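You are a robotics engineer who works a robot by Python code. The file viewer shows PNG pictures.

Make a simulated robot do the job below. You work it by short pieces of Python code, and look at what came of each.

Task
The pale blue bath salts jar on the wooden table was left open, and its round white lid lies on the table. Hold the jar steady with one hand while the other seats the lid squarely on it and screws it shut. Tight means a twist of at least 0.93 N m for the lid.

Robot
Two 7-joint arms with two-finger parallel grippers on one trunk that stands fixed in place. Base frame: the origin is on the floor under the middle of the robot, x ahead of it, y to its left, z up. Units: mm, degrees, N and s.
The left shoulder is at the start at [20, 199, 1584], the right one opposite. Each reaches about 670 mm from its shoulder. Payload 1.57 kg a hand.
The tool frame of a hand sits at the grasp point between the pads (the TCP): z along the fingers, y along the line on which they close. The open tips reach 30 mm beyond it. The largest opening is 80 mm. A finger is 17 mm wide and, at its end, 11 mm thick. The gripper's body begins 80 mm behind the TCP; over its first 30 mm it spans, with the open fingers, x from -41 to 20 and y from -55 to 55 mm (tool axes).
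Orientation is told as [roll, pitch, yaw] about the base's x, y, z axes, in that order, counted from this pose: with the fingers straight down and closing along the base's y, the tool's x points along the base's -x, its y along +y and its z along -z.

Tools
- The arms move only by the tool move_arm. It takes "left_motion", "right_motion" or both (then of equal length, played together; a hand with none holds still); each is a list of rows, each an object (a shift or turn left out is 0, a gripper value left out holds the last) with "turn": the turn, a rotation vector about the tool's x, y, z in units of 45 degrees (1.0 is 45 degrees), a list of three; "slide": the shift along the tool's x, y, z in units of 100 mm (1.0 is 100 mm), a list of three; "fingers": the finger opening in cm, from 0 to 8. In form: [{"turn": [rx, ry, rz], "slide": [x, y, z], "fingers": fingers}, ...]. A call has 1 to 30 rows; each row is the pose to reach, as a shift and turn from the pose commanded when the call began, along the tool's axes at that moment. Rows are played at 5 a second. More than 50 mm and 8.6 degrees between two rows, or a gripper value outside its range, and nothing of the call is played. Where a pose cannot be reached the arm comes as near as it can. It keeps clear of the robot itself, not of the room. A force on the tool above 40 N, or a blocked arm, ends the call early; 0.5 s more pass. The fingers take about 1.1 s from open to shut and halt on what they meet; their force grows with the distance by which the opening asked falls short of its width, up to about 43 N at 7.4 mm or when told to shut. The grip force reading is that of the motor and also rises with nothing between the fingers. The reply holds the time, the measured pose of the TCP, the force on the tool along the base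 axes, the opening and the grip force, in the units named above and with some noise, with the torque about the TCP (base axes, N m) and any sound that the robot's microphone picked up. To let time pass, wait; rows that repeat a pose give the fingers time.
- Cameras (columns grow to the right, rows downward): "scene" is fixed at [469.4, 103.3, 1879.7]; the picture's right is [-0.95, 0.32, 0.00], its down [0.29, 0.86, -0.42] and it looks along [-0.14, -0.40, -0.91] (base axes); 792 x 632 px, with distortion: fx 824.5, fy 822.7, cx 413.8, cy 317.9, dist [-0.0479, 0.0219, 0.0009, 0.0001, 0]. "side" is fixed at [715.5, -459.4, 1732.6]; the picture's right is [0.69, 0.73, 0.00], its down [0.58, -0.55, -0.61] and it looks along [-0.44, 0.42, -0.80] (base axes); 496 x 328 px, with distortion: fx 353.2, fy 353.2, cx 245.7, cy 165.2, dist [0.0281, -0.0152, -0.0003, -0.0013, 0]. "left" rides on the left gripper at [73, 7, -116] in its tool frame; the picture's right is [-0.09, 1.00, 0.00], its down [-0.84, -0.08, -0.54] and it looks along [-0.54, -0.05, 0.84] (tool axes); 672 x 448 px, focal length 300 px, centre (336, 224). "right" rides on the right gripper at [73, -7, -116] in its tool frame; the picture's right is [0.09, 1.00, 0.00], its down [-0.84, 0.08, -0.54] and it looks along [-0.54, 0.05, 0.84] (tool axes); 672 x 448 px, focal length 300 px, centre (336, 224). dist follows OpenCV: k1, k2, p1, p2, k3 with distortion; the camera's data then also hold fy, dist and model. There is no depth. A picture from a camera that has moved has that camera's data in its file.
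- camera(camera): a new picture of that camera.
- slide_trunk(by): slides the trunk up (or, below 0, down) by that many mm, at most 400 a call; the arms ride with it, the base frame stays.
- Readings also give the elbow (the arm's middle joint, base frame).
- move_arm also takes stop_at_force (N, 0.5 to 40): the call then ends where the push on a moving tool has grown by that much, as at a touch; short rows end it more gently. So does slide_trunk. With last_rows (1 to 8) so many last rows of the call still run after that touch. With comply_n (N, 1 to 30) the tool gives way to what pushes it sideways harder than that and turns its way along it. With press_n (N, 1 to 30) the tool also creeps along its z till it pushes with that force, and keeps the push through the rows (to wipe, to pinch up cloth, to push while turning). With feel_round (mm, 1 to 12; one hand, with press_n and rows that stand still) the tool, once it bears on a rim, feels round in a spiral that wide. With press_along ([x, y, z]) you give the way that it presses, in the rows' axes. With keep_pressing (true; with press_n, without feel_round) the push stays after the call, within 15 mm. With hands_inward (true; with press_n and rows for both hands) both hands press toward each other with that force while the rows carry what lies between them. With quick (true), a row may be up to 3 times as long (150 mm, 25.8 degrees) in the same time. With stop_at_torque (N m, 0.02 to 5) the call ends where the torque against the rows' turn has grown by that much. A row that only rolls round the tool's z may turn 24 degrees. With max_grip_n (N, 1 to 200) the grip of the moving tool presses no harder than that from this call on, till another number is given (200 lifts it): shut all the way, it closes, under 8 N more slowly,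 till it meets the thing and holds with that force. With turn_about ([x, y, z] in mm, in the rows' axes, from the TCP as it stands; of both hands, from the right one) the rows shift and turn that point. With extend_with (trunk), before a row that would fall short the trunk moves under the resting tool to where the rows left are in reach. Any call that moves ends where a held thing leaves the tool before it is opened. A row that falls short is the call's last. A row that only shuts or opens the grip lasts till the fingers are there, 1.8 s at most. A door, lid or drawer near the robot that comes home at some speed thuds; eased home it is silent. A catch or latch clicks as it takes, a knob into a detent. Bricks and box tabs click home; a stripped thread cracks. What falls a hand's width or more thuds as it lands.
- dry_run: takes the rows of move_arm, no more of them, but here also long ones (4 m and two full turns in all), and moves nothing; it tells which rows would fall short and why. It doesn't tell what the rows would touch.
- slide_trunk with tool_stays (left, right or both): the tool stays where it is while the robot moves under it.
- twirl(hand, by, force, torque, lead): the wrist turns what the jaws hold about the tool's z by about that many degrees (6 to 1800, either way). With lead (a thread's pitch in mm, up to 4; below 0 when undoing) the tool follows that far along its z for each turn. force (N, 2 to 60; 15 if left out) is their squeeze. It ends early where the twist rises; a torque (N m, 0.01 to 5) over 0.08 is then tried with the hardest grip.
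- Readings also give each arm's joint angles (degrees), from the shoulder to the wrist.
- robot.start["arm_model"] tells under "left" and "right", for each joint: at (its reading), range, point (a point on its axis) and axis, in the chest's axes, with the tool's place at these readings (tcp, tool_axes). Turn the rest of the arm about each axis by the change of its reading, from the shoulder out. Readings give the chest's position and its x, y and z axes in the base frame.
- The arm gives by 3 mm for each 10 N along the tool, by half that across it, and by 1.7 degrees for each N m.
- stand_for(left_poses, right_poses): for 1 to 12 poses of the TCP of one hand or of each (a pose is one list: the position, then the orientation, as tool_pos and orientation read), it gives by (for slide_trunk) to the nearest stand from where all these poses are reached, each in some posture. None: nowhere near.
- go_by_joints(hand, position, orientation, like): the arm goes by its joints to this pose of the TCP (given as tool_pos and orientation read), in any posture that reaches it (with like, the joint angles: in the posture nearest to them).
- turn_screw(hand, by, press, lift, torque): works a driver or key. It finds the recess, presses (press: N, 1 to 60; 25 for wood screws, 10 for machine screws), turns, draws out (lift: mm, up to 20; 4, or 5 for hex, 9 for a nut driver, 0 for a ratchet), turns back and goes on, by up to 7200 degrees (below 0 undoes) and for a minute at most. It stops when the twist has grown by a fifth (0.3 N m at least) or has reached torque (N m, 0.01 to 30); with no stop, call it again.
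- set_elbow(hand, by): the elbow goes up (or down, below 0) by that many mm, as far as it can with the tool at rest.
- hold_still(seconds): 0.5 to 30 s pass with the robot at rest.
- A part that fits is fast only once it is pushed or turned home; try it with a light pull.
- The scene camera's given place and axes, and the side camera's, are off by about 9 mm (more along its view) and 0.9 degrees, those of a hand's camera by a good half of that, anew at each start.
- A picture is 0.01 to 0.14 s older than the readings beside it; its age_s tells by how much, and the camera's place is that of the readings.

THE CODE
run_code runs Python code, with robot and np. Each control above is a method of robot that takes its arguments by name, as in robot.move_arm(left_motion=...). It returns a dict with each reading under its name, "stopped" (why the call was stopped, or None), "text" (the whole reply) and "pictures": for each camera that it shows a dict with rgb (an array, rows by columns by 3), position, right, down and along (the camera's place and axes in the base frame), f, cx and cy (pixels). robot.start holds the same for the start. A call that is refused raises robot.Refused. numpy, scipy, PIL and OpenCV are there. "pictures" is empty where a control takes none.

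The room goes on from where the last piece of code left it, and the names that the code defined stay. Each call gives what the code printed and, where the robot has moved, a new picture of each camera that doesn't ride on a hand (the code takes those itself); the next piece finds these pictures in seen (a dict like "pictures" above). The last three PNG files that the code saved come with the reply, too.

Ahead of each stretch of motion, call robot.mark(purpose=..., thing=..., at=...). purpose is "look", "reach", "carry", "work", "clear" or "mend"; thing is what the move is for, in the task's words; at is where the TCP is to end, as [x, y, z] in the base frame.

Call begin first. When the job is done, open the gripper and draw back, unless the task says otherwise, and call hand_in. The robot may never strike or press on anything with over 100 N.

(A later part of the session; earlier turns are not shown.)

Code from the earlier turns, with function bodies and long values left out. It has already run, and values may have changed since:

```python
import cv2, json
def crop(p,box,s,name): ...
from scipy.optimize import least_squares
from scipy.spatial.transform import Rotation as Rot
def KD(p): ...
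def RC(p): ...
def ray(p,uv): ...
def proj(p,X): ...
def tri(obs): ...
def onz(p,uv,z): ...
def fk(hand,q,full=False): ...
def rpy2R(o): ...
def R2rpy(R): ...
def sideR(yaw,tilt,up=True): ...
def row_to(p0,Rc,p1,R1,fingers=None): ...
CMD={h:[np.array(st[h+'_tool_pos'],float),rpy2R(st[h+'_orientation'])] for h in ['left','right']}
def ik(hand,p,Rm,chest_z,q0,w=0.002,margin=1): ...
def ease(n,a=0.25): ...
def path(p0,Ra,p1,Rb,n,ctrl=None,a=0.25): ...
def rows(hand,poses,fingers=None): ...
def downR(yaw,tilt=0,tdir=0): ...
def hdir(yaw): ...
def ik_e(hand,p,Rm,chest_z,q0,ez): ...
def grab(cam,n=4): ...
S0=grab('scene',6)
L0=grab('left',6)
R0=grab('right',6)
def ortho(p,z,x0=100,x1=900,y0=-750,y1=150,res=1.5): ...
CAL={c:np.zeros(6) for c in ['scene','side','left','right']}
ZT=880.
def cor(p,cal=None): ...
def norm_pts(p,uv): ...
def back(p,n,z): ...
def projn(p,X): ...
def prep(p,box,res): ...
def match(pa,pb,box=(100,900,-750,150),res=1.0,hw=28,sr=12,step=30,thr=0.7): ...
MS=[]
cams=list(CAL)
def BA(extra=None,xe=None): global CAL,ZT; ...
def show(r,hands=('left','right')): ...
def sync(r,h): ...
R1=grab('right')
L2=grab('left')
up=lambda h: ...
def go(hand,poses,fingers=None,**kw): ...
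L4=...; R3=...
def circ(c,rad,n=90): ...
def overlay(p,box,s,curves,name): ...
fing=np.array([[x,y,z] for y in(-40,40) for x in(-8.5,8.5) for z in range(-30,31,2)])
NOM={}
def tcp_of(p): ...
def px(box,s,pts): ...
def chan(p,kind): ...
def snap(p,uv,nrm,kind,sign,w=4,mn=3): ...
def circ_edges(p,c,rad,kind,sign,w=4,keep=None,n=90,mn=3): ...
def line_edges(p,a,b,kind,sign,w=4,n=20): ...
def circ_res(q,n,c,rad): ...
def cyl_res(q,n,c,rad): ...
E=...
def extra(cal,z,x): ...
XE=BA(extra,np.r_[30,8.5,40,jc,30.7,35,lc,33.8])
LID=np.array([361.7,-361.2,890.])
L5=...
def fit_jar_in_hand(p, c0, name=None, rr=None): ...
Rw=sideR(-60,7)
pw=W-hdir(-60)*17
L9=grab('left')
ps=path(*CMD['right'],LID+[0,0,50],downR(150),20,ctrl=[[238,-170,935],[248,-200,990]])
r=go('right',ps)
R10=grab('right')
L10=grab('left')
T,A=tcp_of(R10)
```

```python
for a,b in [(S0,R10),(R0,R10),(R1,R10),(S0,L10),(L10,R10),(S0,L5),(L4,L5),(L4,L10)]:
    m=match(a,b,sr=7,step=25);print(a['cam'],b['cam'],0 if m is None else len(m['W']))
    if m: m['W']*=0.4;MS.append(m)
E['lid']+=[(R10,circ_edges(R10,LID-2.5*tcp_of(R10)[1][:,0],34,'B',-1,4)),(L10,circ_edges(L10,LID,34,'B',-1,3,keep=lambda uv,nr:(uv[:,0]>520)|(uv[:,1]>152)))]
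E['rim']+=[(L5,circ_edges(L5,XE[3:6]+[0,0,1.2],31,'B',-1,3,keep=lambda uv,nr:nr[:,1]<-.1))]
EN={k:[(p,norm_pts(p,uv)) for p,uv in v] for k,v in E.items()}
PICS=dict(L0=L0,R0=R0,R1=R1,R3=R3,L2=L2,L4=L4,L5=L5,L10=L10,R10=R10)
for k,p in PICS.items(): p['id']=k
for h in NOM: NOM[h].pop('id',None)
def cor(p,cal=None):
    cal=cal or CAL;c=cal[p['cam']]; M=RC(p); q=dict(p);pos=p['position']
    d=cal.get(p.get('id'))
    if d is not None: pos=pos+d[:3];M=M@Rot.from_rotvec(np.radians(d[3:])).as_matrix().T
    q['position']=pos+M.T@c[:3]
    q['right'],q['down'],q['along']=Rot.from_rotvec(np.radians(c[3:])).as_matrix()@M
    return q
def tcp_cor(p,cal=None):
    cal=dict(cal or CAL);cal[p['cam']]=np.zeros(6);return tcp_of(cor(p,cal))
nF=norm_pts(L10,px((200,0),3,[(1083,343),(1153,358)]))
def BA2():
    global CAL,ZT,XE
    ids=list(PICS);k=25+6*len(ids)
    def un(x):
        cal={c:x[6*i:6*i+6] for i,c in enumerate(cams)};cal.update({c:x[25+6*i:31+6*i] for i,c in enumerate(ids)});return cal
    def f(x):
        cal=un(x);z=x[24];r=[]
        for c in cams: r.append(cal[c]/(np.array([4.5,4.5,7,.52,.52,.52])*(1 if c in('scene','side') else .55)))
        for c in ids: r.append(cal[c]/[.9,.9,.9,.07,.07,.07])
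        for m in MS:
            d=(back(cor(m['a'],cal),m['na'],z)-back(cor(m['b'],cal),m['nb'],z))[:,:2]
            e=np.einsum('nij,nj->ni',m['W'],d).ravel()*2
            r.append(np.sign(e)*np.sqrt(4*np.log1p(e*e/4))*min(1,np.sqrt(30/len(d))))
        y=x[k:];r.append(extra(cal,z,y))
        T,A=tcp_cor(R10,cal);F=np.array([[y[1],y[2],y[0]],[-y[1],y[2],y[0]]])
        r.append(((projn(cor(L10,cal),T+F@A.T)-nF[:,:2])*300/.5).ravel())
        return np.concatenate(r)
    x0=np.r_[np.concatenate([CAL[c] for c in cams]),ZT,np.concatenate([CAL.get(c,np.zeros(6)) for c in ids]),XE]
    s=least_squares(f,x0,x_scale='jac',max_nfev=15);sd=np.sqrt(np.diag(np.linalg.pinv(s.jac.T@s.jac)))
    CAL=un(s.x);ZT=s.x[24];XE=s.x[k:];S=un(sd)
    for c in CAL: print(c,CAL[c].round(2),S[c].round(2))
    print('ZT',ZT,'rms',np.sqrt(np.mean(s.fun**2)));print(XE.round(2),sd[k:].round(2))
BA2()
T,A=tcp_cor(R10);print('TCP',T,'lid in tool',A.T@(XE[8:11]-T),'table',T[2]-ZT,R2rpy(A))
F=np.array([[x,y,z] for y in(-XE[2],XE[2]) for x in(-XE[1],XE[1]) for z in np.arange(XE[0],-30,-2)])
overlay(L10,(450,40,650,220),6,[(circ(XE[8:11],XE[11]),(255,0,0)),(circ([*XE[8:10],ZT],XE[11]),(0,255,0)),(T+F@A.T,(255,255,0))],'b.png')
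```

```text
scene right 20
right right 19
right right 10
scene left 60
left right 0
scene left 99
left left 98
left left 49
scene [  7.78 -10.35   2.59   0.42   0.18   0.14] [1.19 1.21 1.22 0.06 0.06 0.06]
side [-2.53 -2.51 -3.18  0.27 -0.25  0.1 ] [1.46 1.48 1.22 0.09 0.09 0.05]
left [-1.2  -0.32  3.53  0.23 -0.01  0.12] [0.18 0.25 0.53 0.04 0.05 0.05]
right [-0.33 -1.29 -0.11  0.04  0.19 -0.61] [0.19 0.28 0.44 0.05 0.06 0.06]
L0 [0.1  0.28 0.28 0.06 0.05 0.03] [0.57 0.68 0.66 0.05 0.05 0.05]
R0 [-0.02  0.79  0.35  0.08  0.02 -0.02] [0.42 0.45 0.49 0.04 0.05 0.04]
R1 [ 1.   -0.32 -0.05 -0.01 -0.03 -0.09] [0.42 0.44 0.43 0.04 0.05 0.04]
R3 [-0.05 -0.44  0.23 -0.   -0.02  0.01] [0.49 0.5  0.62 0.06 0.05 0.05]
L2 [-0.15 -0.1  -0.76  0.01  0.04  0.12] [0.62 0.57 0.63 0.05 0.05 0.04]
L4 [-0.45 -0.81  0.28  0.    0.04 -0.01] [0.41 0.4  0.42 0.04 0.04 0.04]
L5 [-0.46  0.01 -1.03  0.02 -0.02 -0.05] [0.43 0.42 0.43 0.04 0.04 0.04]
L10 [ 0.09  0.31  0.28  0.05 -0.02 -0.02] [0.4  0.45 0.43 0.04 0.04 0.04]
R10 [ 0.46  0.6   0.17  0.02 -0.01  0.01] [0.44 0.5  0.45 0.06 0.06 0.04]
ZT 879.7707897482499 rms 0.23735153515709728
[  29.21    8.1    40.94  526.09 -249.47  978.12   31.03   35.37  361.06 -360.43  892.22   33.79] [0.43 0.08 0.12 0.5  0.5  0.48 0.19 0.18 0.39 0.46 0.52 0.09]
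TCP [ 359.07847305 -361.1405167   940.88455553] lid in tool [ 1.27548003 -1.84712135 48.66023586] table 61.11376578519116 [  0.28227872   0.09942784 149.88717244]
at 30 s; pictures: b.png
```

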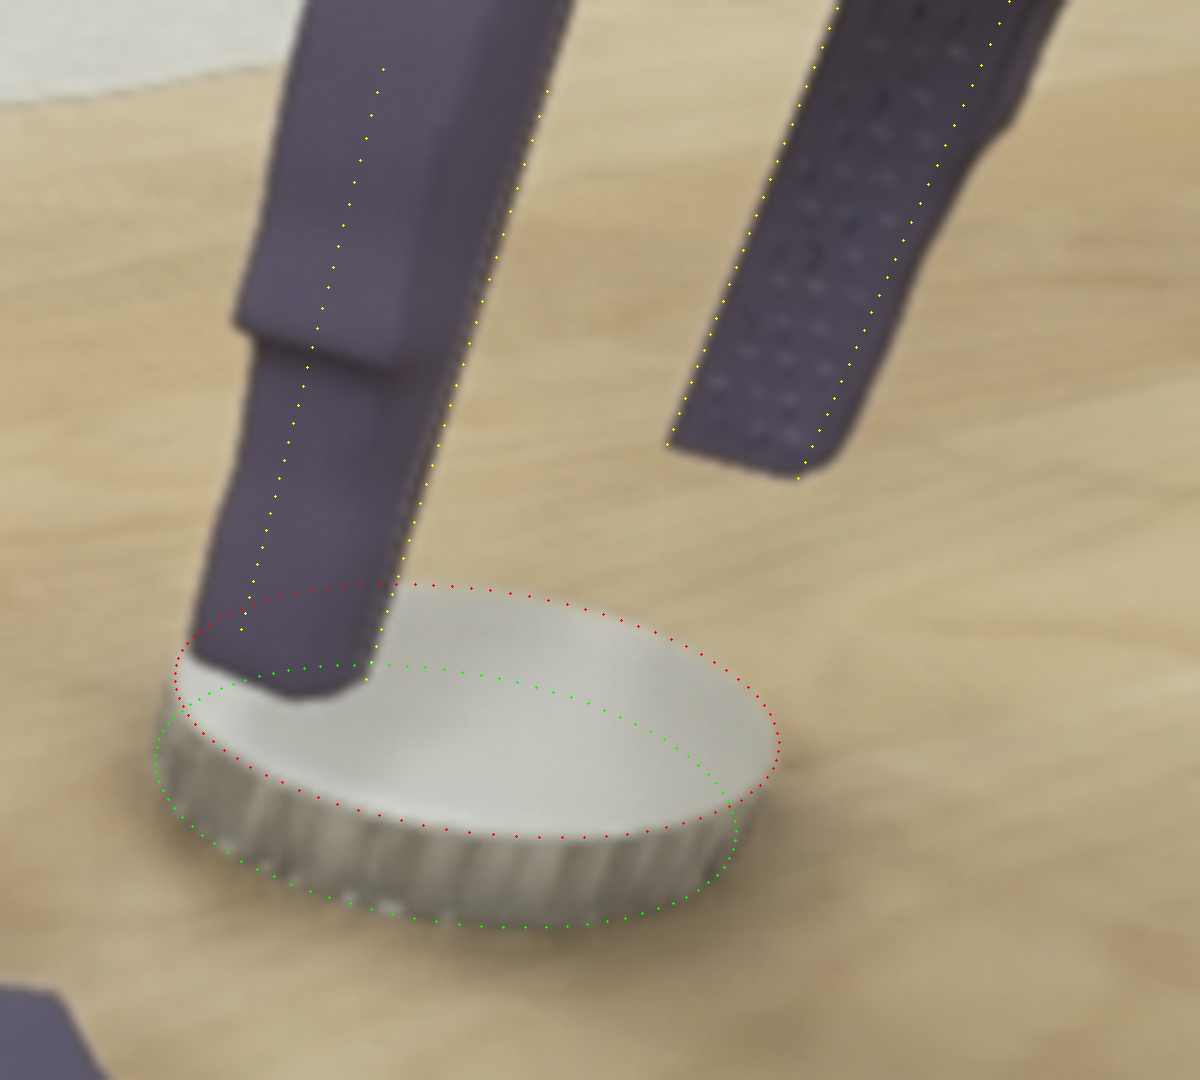

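```python
CMD['right']=[T.copy(),A.copy()];LID=XE[8:11].copy()
pk=np.array([LID[0],LID[1],ZT+32.])
robot.mark(purpose='reach',thing='round white lid',at=pk.round(1).tolist())
ps=path(*CMD['right'],pk,downR(150),6,ctrl=[pk+[0,0,14]],a=0.45)
r=go('right',ps,stop_at_force=6);show(r,['right'])
R11=grab('right');L11=grab('left')
if not r['stopped']:
    r=go('right',[tuple(CMD['right'])],fingers=0);show(r)
R12=grab('right');L12=grab('left')
def toolpic(p): 
    q=dict(NOM[p['cam']],rgb=p['rgb'],fl=p['fl']);return q
def fit_circle(p,c0,rad,keep=None,w=4,fixz=False,kind='B',sign=-1):
    c=np.array(c0,float)
    for ww in (w,2.5):
        uv=circ_edges(p,c,rad,kind,sign,ww,keep=keep,n=180);n=norm_pts(p,uv);q=cor(p)
        s=least_squares(lambda x:circ_res(q,n,np.r_[x[:2],c0[2]] if fixz else x,rad),c,loss='soft_l1',f_scale=.3);c=np.r_[s.x[:2],c0[2]] if fixz else s.x
    return c.round(2),len(n),np.median(abs(s.fun)).round(2)
print(fit_circle(toolpic(R11),[0,0,19.6],XE[11]),fit_circle(toolpic(R12),[0,0,19.6],XE[11]))
crop(R12,(186,100,486,320),4,'a.png');crop(L12,(450,60,650,220),6,'b.png')
```

```text
stopped: None t 32.1 chest [1.2, 1.1, 1170.6]
right tool_pos=[361.6, -361.5, 912.3] orientation=[-0.1, 0.0, 149.9] ft_force=[0.3, 0.4, -0.5] ft_torque=[0.0, 0.01, 0.01] width=80.1 gripper_force=0.0 joint angles=[57.2, 60.9, -53.6, 82.6, 74.0, -94.6, -133.9] elbow=[142.0, -399.5, 1110.2]
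right joints allow a turn about the tool's z of [310.0, -40.0]
stopped: None t 33.4 chest [1.2, 1.1, 1170.6]
left tool_pos=[432.1, -195.5, 928.9] orientation=[-0.3, 83.0, 119.9] ft_force=[0.8, 0.4, 1.0] ft_torque=[0.07, -0.01, -0.02] width=69.2 gripper_force=42.6 joint angles=[43.3, -6.1, -66.6, 54.5, -41.4, 5.7, -102.2] elbow=[188.5, 151.4, 1008.1]
right tool_pos=[361.4, -361.1, 912.9] orientation=[-0.1, 0.1, 149.9] ft_force=[-0.1, 0.3, -0.5] ft_torque=[0.0, 0.0, -0.02] width=66.1 gripper_force=42.9 joint angles=[57.2, 60.9, -53.5, 82.5, 74.0, -94.7, -133.9] elbow=[142.0, -399.5, 1110.2]
right joints allow a turn about the tool's z of [310.0, -40.0]
(array([-0.56,  0.71, 20.01]), 180, np.float64(0.13)) (array([-0.71, -0.05, 19.96]), 180, np.float64(0.17))
at 33 s; pictures: scene, side, a.png, b.png
```

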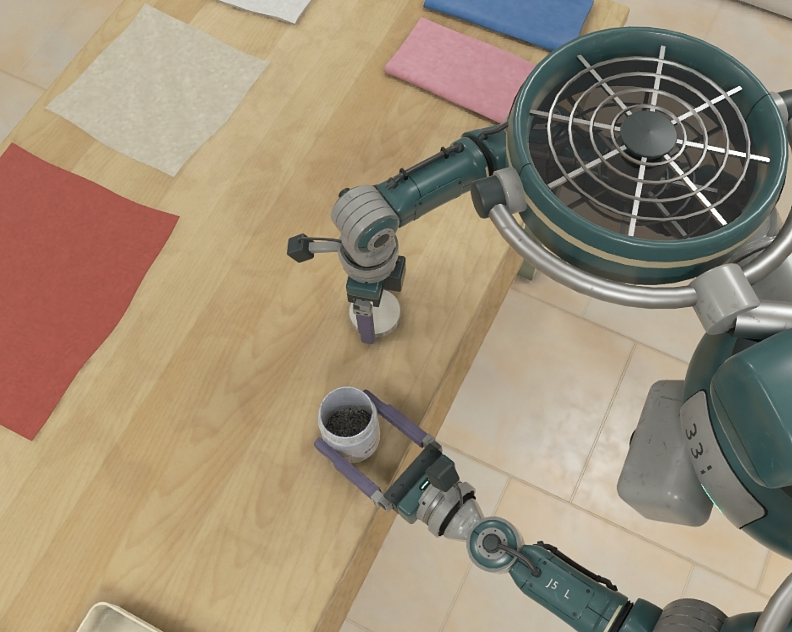

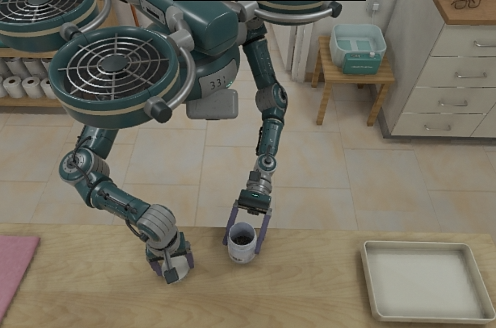

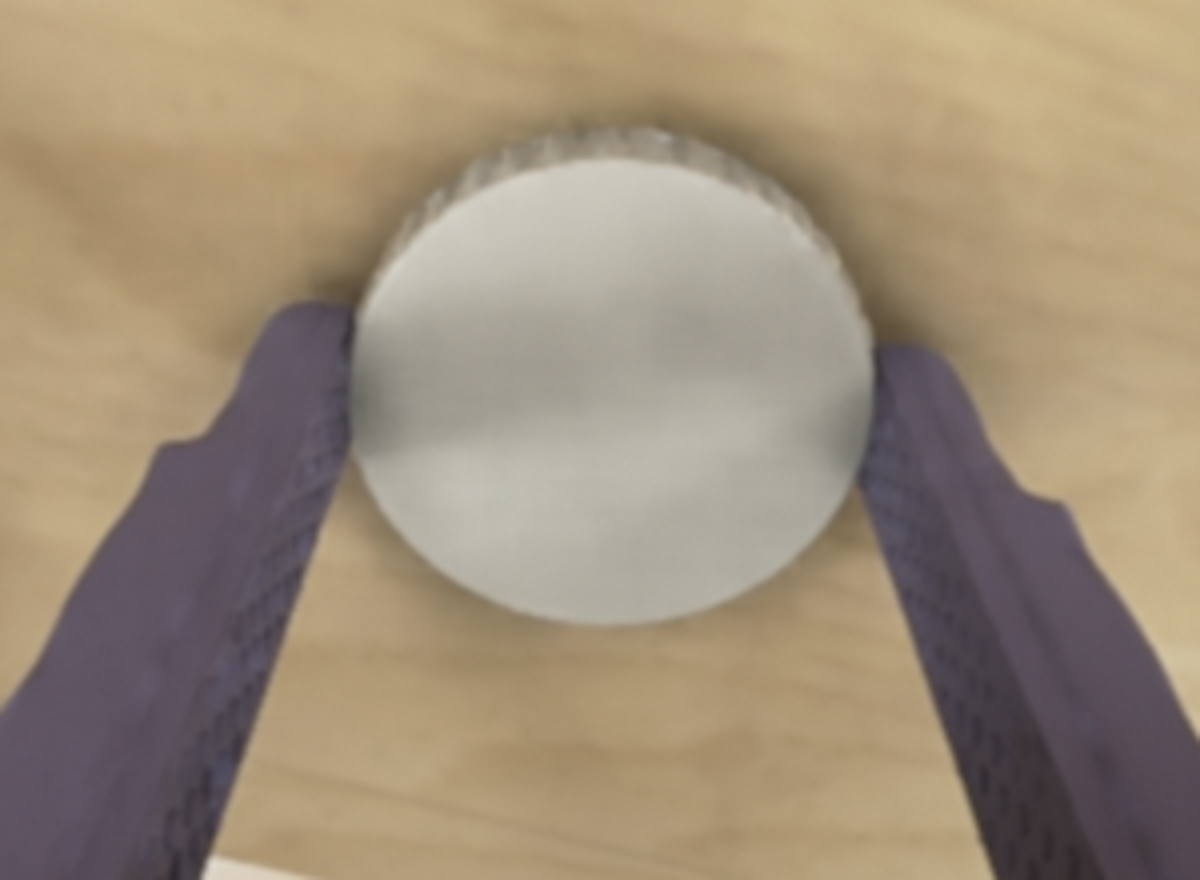

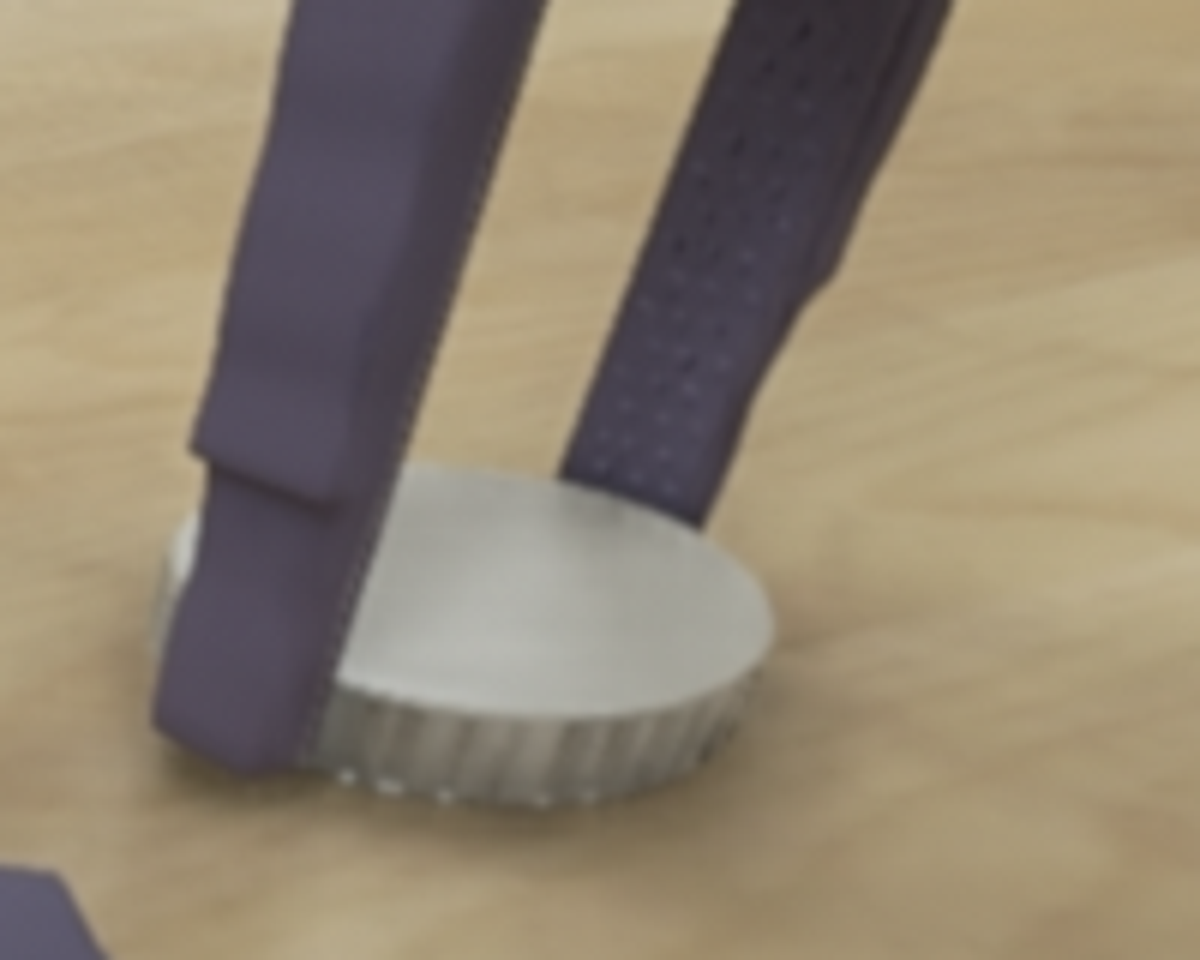

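```python
S12=grab('scene')
f1=fit_circle(L10,[440.5,-211,978.1],XE[6],keep=lambda uv,nr:nr[:,1]<-.05,w=5);print(f1)
print(fit_circle(L10,[*f1[0][:2],978.1],XE[6],keep=lambda uv,nr:nr[:,1]<-.05,fixz=True))
print(fit_circle(S12,[*f1[0][:2],978.1],XE[6],keep=lambda uv,nr:nr@[.1,1]<-.1,fixz=True,w=3))
RIM=np.array([*f1[0][:2],978.1])
Rs=downR(180);lidoff=np.array([-0.7,0,0])
ph=RIM+[0,0,32.4+7]-Rs@lidoff
p0=CMD['right'][0]
ps=path(*CMD['right'],ph,Rs,16,ctrl=[p0+[0,0,110],p0*.75+ph*.25+[0,0,105],ph+[-10,-20,22]])
print([(round(np.linalg.norm(p[:2]-RIM[:2])),round(p[2]-32.4-RIM[2])) for p,_ in ps])
d=robot.dry_run(right_motion=rows('right',ps))['text'];print(d)
if d.startswith('every'):
    robot.mark(purpose='carry',thing='round white lid',at=(ph-[0,0,12]).round(1).tolist())
    r=go('right',ps);show(r)
    R13=grab('right');L13=grab('left');S13=grab('scene')
    crop(R13,(186,80,486,300),4,'a.png');crop(L13,(200,0,460,220),5,'b.png')
```

```text
(array([ 440.6 , -210.01,  977.61]), 101, np.float64(0.13))
(array([ 439.53, -208.18,  978.1 ]), 102, np.float64(0.17))
(array([ 439.6 , -209.03,  978.1 ]), 85, np.float64(0.11))
[(170, -94), (170, -81), (168, -62), (163, -39), (154, -18), (141, -2), (125, 9), (106, 17), (86, 21), (65, 22), (45, 21), (26, 18), (12, 14), (4, 10), (1, 8), (1, 7)]
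every row is in reach
stopped: None t 37.0 chest [1.0, 0.1, 1171.0]
left tool_pos=[432.1, -195.5, 928.9] orientation=[0.4, 83.1, 120.5] ft_force=[-0.5, 0.3, -2.3] ft_torque=[0.06, -0.04, 0.02] width=69.2 gripper_force=43.0 joint angles=[43.1, -6.3, -66.2, 54.1, -41.6, 6.0, -102.3] elbow=[188.2, 150.0, 1009.6]
right tool_pos=[442.9, -211.3, 1018.7] orientation=[-0.4, 0.0, 179.7] ft_force=[1.4, -0.3, -0.4] ft_torque=[0.01, 0.01, -0.01] width=66.1 gripper_force=42.5 joint angles=[90.9, 29.3, -75.6, 59.0, 83.2, -103.0, -150.7] elbow=[241.5, -291.1, 1182.9]
right joints allow a turn about the tool's z of [320.0, -20.0]
at 37 s; pictures: scene, side, a.png, b.png
```

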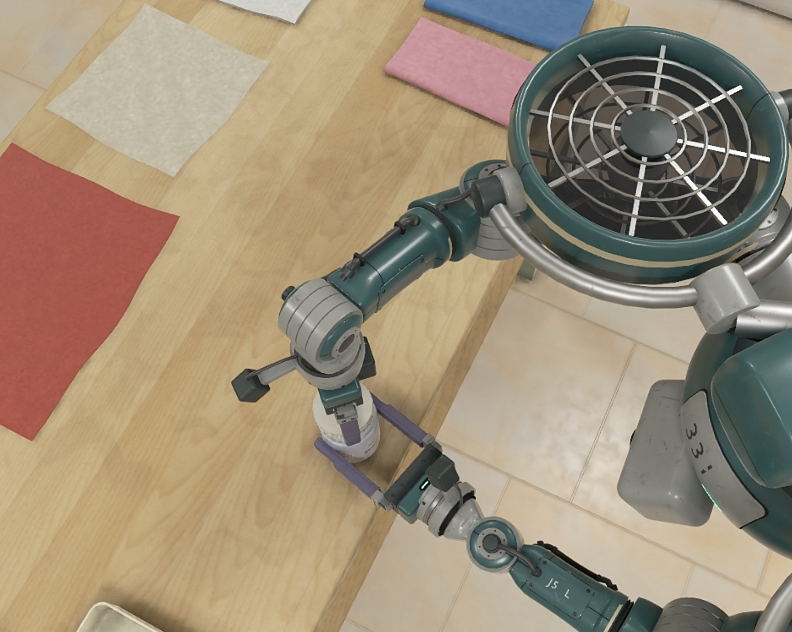

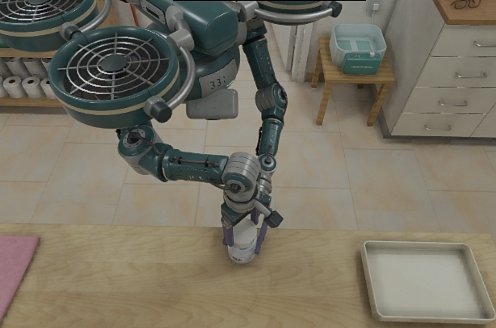

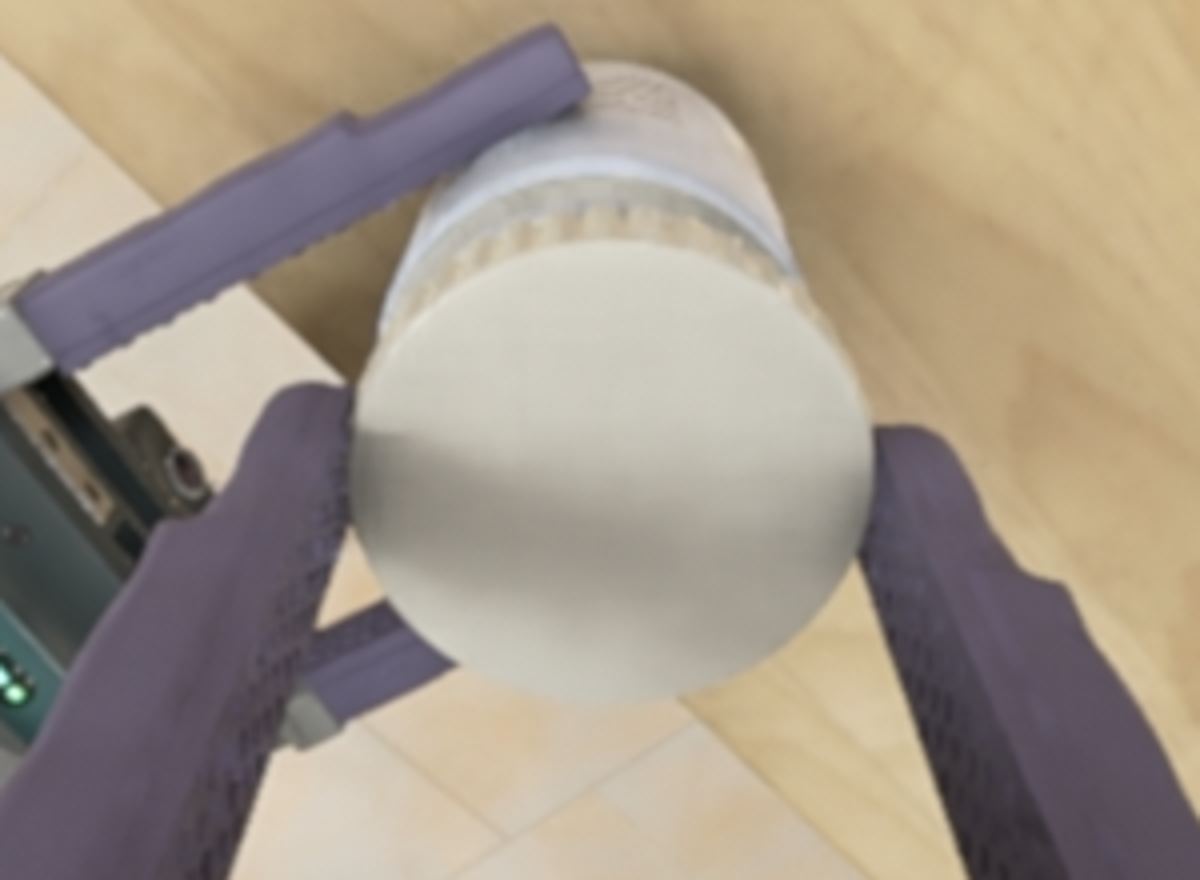

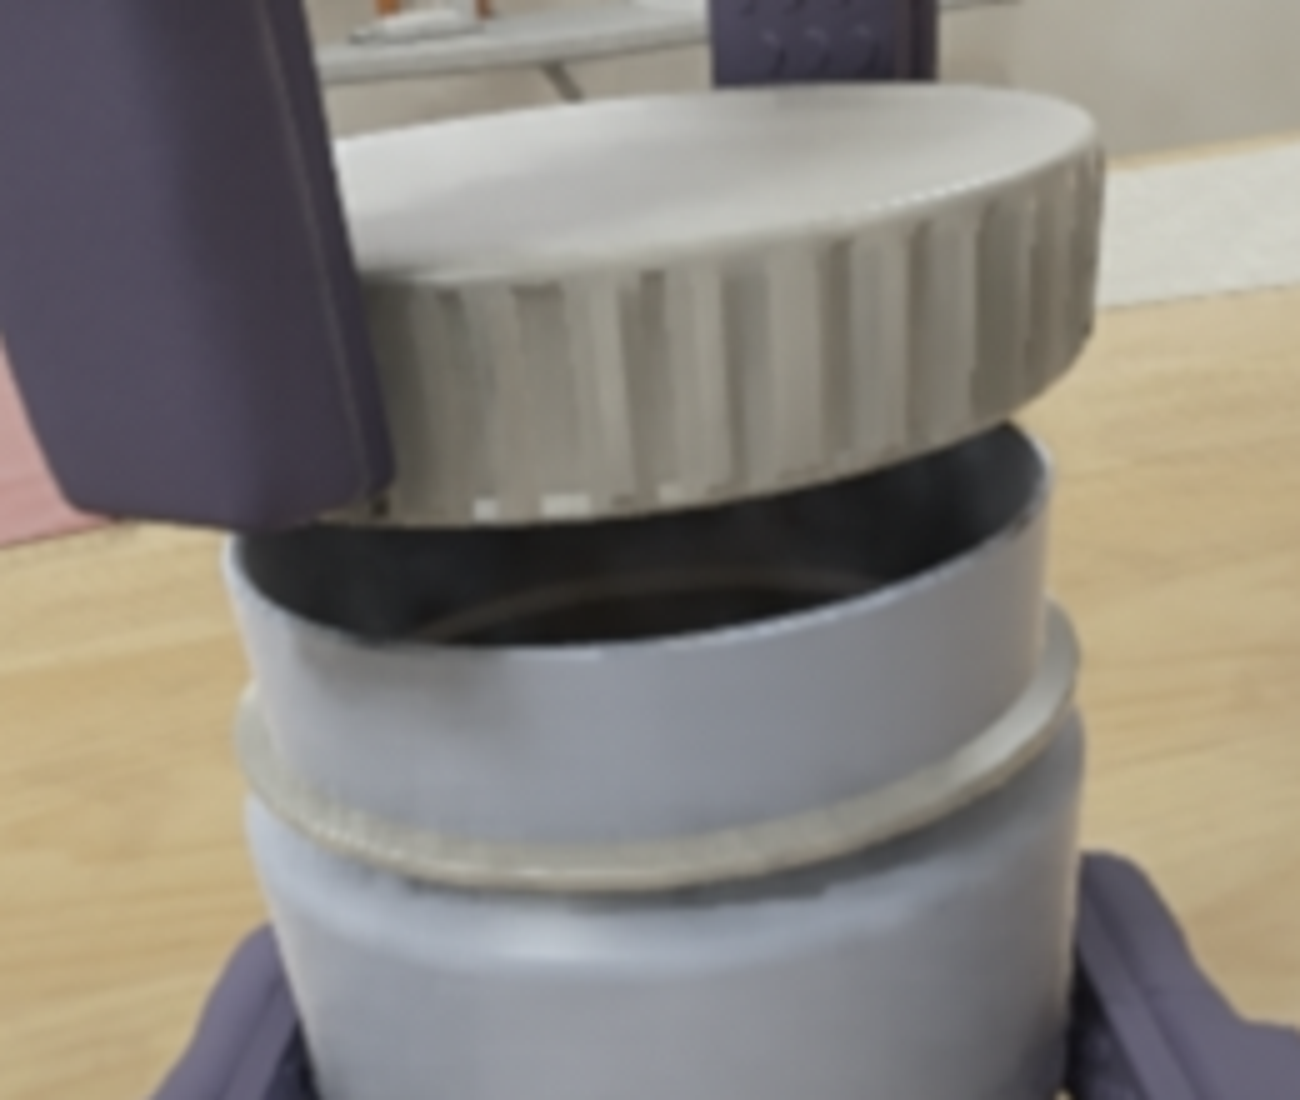

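```python
# jar rim in the present left picture (jar is fixed in the left hand)
Lx=dict(L13,fl=L12['fl'],rgb=L12['rgb'])
fr=fit_circle(Lx,RIM,XE[6],keep=lambda uv,nr:nr[:,1]<-.05,w=5);print('rim',fr)
a=L12['fl'][170:290,280:390].mean(2);b=L13['fl'][170:290,280:390].mean(2);print('jar shift px',cv2.phaseCorrelate(a,b,cv2.createHanningWindow(a.shape[::-1],cv2.CV_32F)))
q=cor(L13)
top=px((200,0),5,[(350,141),(450,119),(560,101),(680,89),(760,84),(900,82),(1000,88),(1060,100),(1095,125)])
botm=px((200,0),5,[(420,525),(500,525),(600,519),(700,507),(800,488),(900,461),(980,431),(1040,395),(1075,362)])
side=px((200,0),5,[(1104,170),(1101,220),(1097,280),(1094,320)])
nt,nb,ns=[norm_pts(L13,u) for u in(top,botm,side)]
for rr in [33.6,33.8,34.0]:
    s=least_squares(lambda x:np.r_[circ_res(q,nt,x[:3],rr-.2),circ_res(q,nb,x[:3]-[0,0,x[3]],rr),3*cyl_res(q,ns,x,rr)],np.r_[RIM+[0,0,19.5],12.4]);print(rr,s.x.round(2),np.std(s.fun).round(2),'lid-rim',(s.x[:3]-fr[0]).round(2))
tp=toolpic(R13);print('lid in hand',fit_circle(tp,[-.7,0,20],XE[11]))
el=line_edges(tp,*px((186,80),4,[(385,305),(425,205)]),'B',-1,3);er=line_edges(tp,*px((186,80),4,[(800,275),(757,165)]),'B',1,3)
print(len(el),len(er))
n=norm_pts(tp,np.r_[el,er]);qq=cor(R13);T,A=tcp_of(R13)
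s2=least_squares(lambda x:cyl_res(qq,n,x,XE[7]),RIM[:2],loss='soft_l1',f_scale=.2);lidw=T+A@[-.7,0,26];print('R cam: jar',s2.x,np.std(s2.fun),'lid',lidw,'lid-jar',lidw[:2]-s2.x,R2rpy(A))
print('left view dir',(fr[0]-q['position']))
overlay(R13,(186,80,486,300),4,[(circ([*s2.x,z],XE[7]),(255,0,0)) for z in (884,955)],'a.png')
overlay(L13,(200,0,460,220),5,[(circ(fr[0],XE[6]),(255,0,0)),(circ(s.x[:3],33.8),(0,255,0)),(circ(s.x[:3]-[0,0,s.x[3]],34),(0,255,0))],'b.png')
```

```text
rim (array([ 440.59, -210.52,  977.4 ]), 101, np.float64(0.11))
jar shift px ((0.07042704524040744, 0.0072395904750734985), 0.9168800438774957)
33.6 [ 439.99 -206.59  999.01   12.08] 0.6 lid-rim [-0.6   3.93 21.61]
33.8 [ 440.37 -207.16  998.93   12.15] 0.6 lid-rim [-0.22  3.36 21.53]
34.0 [ 440.75 -207.72  998.84   12.22] 0.6 lid-rim [ 0.16  2.8  21.44]
lid in hand (array([-0.9 , -0.02, 20.23]), 147, np.float64(0.27))
20 20
R cam: jar [ 439.18882398 -211.32047517] 0.1824884270291481 lid [ 441.43935784 -212.87546315  992.77830646] lid-jar [ 2.25053386 -1.55498798] [ -0.3418801   -0.0922532  179.70990233]
left view dir [  65.05631149 -100.85340035  -35.90887111]
at 37 s; pictures: a.png, b.png
```

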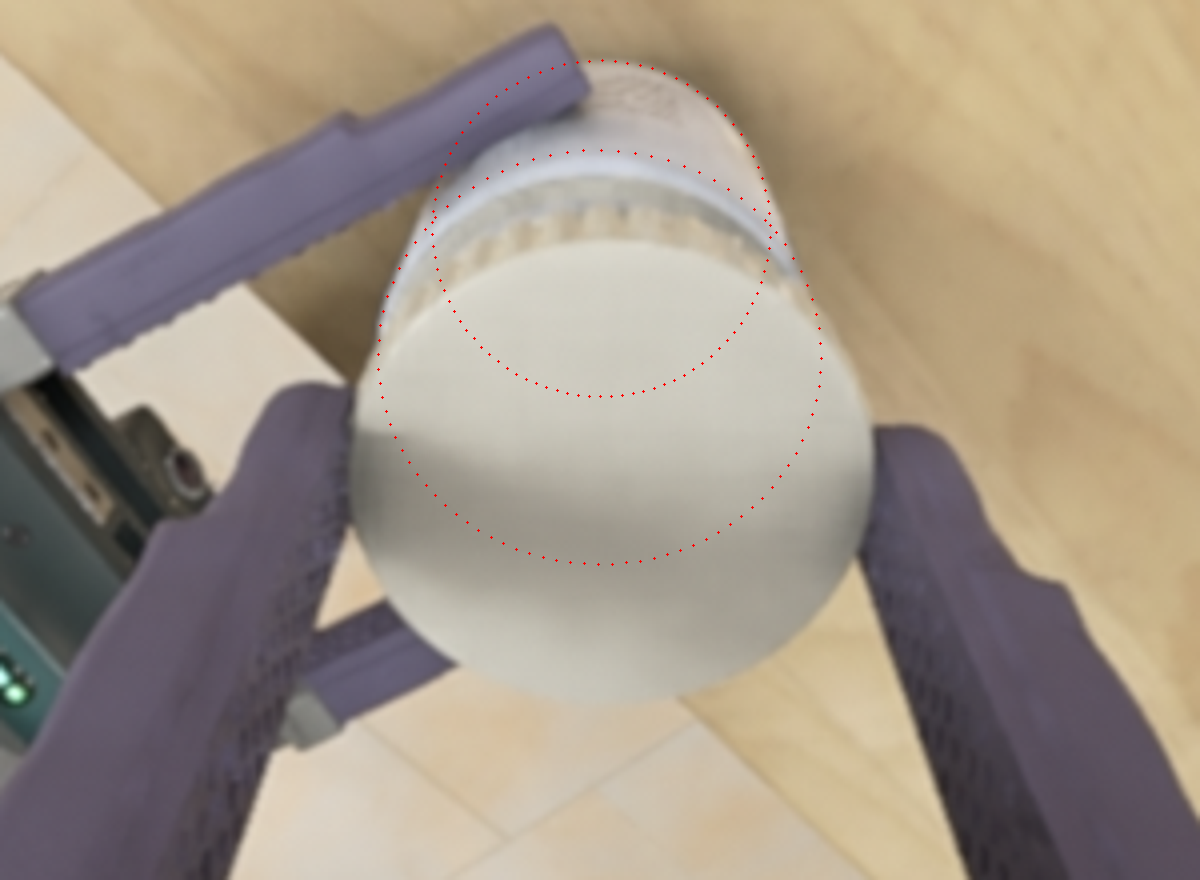

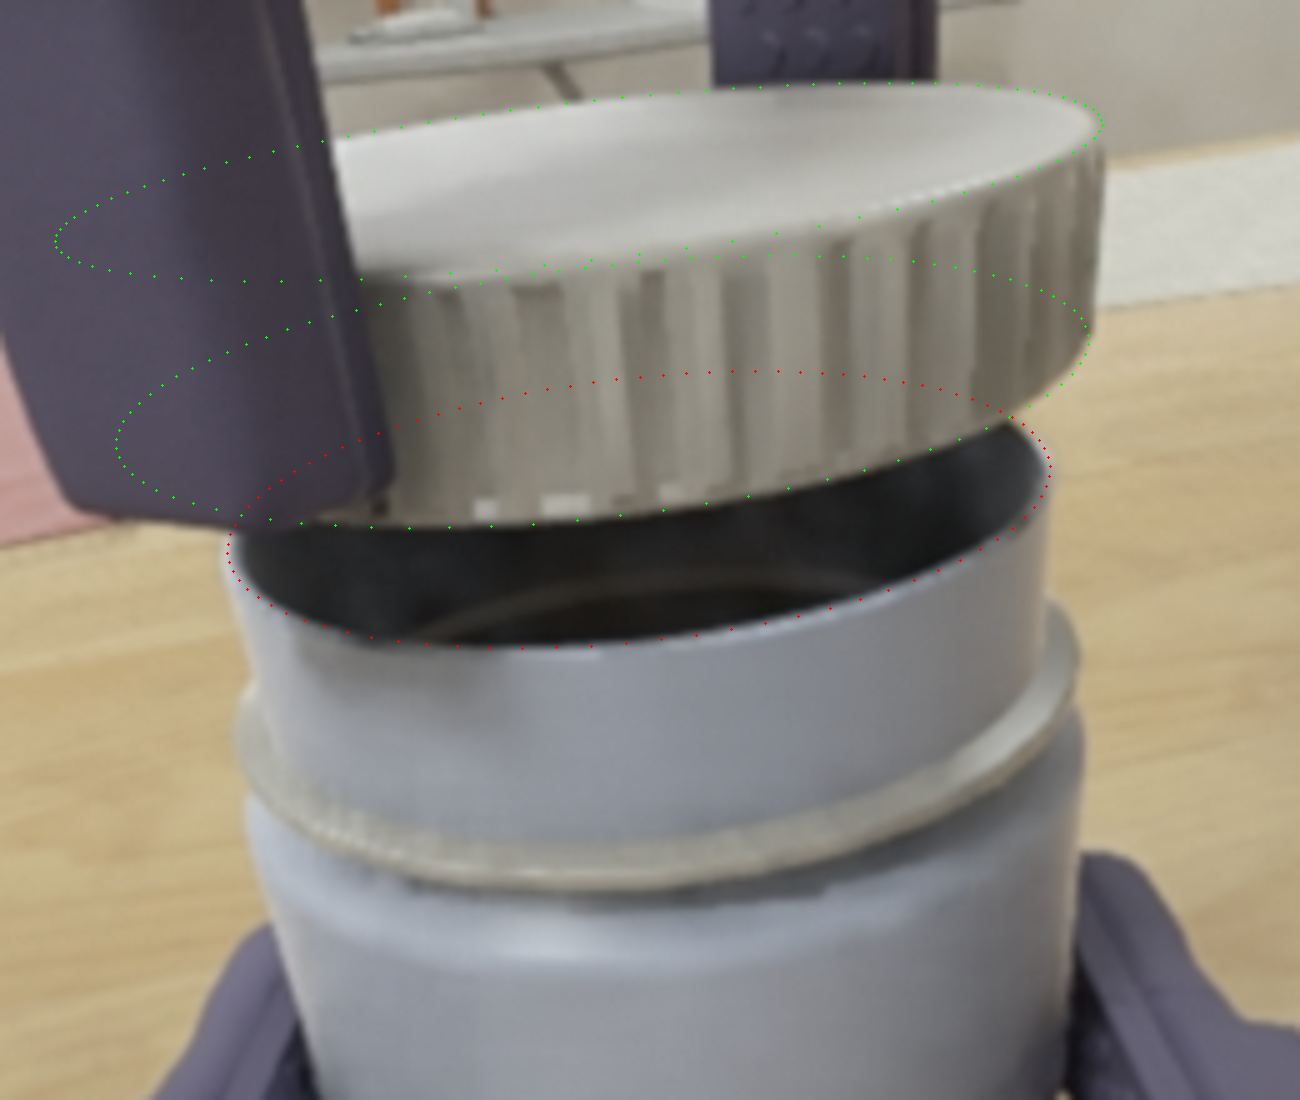

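```python
def in_frame(q,T,A):
    z=dict(q);z['position']=A.T@(q['position']-T);z['right'],z['down'],z['along']=RC(q)@A;return z
e_far=line_edges(L13,*px((200,0),5,[(710,15),(712,75)]),'L',0,3,8)
e_near=line_edges(L13,*px((200,0),5,[(308,15),(388,420)]),'L',0,3,20)
e_side=line_edges(L13,*px((200,0),5,[(1104,180),(1095,300)]),'L',0,3,10)
e_neck=np.r_[line_edges(L13,*px((200,0),5,[(230,595),(248,665)]),'BR',0,3,8),line_edges(L13,*px((200,0),5,[(1052,490),(1047,585)]),'BR',0,3,8)]
def fin(x):
    z=in_frame(q,x[:3],A@Rot.from_rotvec(np.radians([x[4],x[5],0])).as_matrix())
    return np.r_[circ_res(z,nt,np.array([-.8,0,20.1]),33.5)/1.,circ_res(z,nb,np.array([-.8,0,20.1+x[3]]),x[6])/1.,
      cyl_res(z,norm_pts(L13,e_side),[-.8,0],x[6]).mean()/.15,cyl_res(z,norm_pts(L13,e_far),[8.1-5,34],4.85).mean()/.4,cyl_res(z,norm_pts(L13,e_near),[-8.1+3.5,-34-3.5],4.95).mean()/.4,x[4:6]/.2,(x[6]-34)/.3]
s=least_squares(fin,np.r_[T,12.3,0,0,34]);print(s.x.round(2),s.fun.round(2))
lw=s.x[:3]+A@[-.8,0,32];print('lid bottom',lw,'minus rim',lw-fr[0])
sn=least_squares(lambda x:cyl_res(q,norm_pts(L13,e_neck),x,XE[6]),fr[0][:2]);print('neck',sn.x)
```

```text
[ 442.55 -211.05 1018.71   13.02   -0.17    0.04   34.1 ] [-0.77  0.19  0.79  0.73  0.57  0.1  -0.31 -0.93 -0.18  0.15  0.38  0.54  0.6   0.41  0.06 -0.33 -1.35 -1.64  0.91 -0.64  0.14 -0.87  0.19  0.33]
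lid bottom [ 441.69876155 -210.85553889  986.71091368] minus rim [ 1.10876155 -0.33553889  9.31091368]
neck [ 440.00164879 -209.28162451]
at 37 s; pictures: none, as the robot has not moved
```

```python
AX=np.array([440.1,-210.0]);LC=np.array([-.8,0,26.])
Tt=np.r_[AX+[1.6,-1.3],1018.7-26]-A@LC
CMD['right']=[Tt,A.copy()]
def seatpose(z,yaw): 
    Rm=downR(yaw);return (np.r_[AX,z-26]-Rm@LC,Rm)
ps=path(*CMD['right'],*seatpose(1014,180),3,a=.5)
ps+=[seatpose(z,180) for z in np.arange(1012.5,996,-1.5)]
r=go('right',ps,stop_at_force=5);show(r)
R14=grab('right');L14=grab('left');print(tcp_of(R14)[0])
crop(R14,(186,80,486,300),4,'a.png');crop(L14,(200,0,460,220),5,'b.png')
```

```text
stopped: stopped in row 13 (right hand): the force on the tool changed by as much as was asked; the commanded pose now lies on the row's line, as far along as the tool got t 40.1 chest [0.9, 0.1, 1171.0]
left tool_pos=[432.0, -195.6, 929.0] orientation=[1.0, 82.9, 120.9] ft_force=[1.3, 0.3, -3.8] ft_torque=[0.04, 0.04, -0.02] width=69.2 gripper_force=43.0 joint angles=[43.1, -6.3, -66.2, 54.1, -41.6, 6.0, -102.3] elbow=[188.2, 150.0, 1009.6]
right tool_pos=[440.1, -209.4, 1004.4] orientation=[0.2, 0.1, -179.8] ft_force=[-0.8, -0.4, 1.4] ft_torque=[0.01, 0.05, 0.01] width=66.1 gripper_force=42.6 joint angles=[88.8, 30.1, -75.8, 61.8, 82.3, -101.5, -149.5] elbow=[240.2, -296.7, 1171.5]
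right joints allow a turn about the tool's z of [320.0, -20.0]
stopped in row 13 (right hand) the force on the tool changed by as much as was asked; the commanded pose now lies on the row's line, as far along as the tool got
[ 438.89077749 -210.36607665 1003.02199705]
at 40 s; pictures: scene, side, a.png, b.png
```

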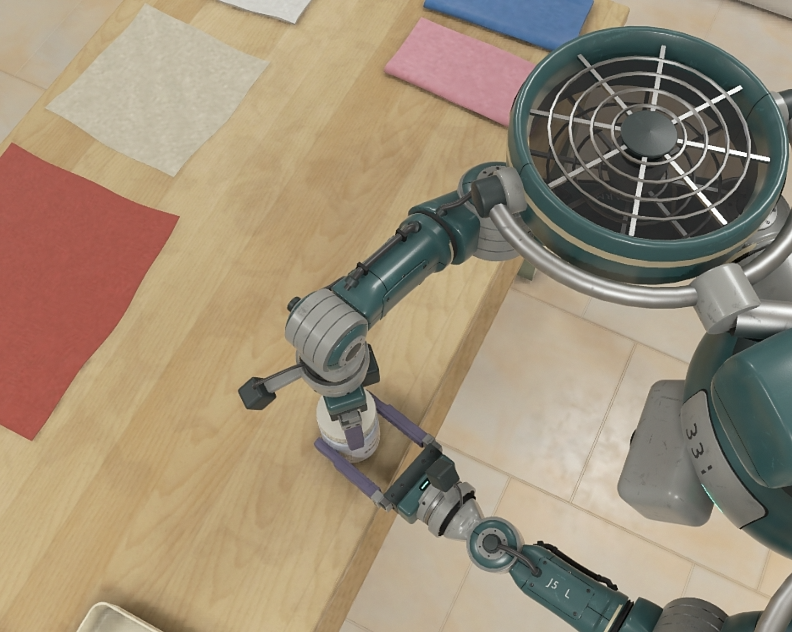

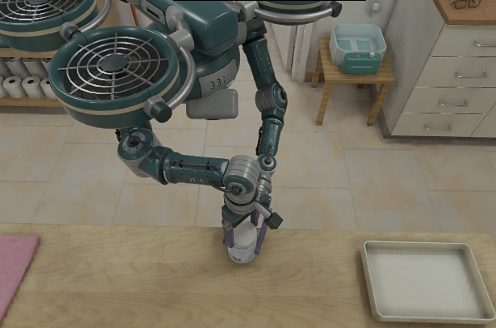

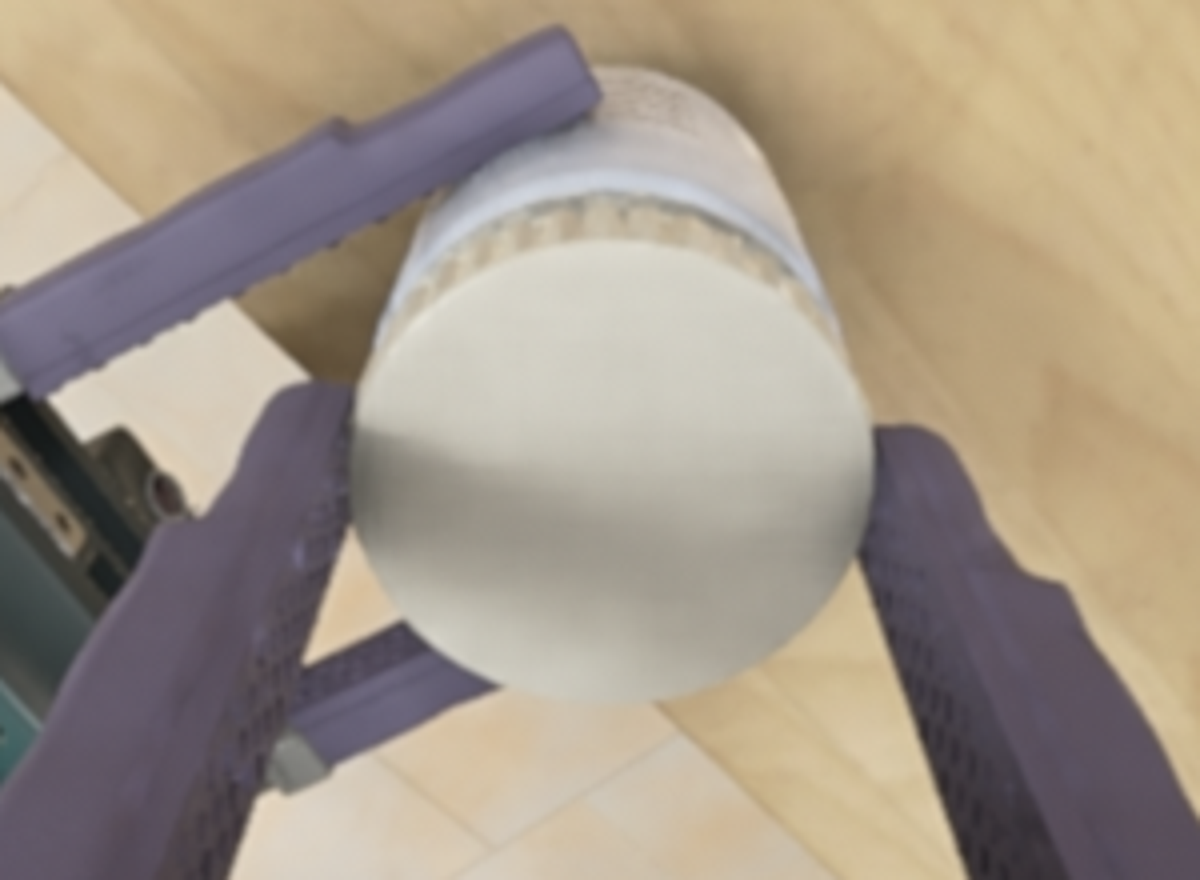

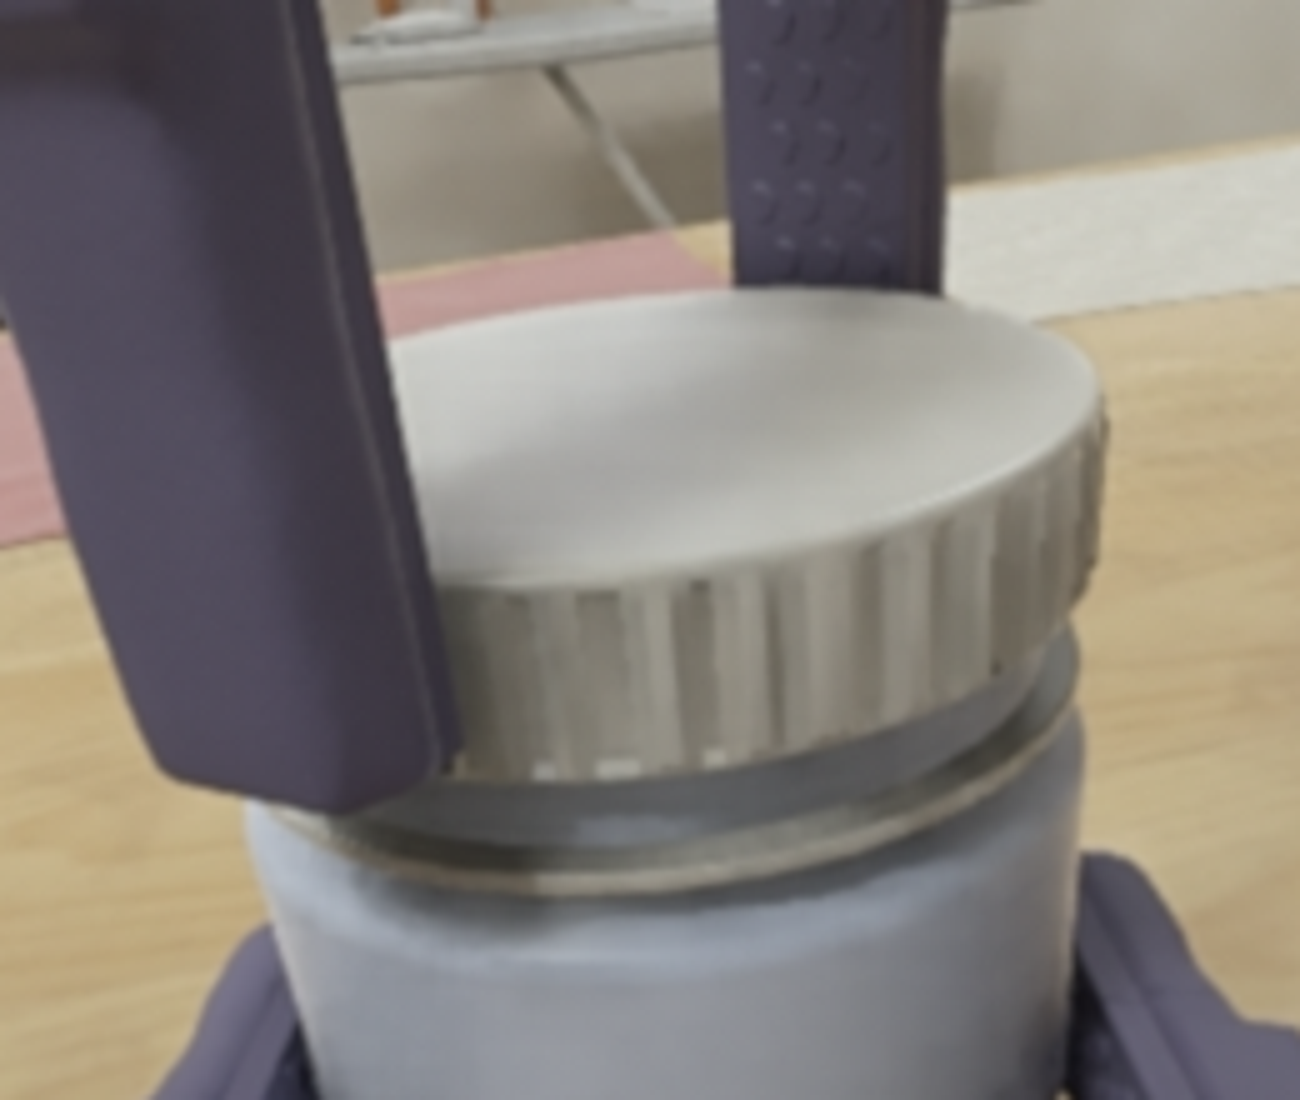

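```python
robot.mark(purpose='work',thing='round white lid',at=[440.5,-210,1000.])
def screw(total,n,torque,press=6,a=0.12):
    rw=[{'turn':[0,0,float(total*s/45)]} for s in ease(n,a)]
    kw=dict(press_n=press) if press else {}
    r=robot.move_arm(right_motion=rw,turn_about=[-0.8,0,26],stop_at_torque=torque,**kw);show(r);return r
r=screw(220,18,0.35)
R15=grab('right');L15=grab('left');print(tcp_of(R15)[0])
crop(R15,(186,80,486,300),4,'a.png');crop(L15,(200,0,460,330),4,'b.png')
```

```text
stopped: None t 44.1 chest [1.1, -0.1, 1171.1]
left tool_pos=[432.7, -197.7, 930.1] orientation=[0.1, 82.8, 120.1] ft_force=[1.8, -0.5, -3.8] ft_torque=[0.13, 0.09, -0.03] width=69.2 gripper_force=43.2 joint angles=[43.5, -6.3, -66.6, 53.9, -41.5, 5.9, -102.0] elbow=[188.4, 149.4, 1010.7]
right tool_pos=[438.4, -209.1, 1001.7] orientation=[-0.2, -0.1, -39.5] ft_force=[-2.2, 1.6, 6.6] ft_torque=[0.05, 0.16, 0.07] width=66.1 gripper_force=42.8 joint angles=[79.5, 26.6, -56.3, 61.8, 66.7, -110.3, 67.6] elbow=[243.1, -285.8, 1144.0]
right joints allow a turn about the tool's z of [100.0, -240.0]
[ 439.34980753 -209.3371648  1001.02469137]
at 44 s; pictures: scene, side, a.png, b.png
```

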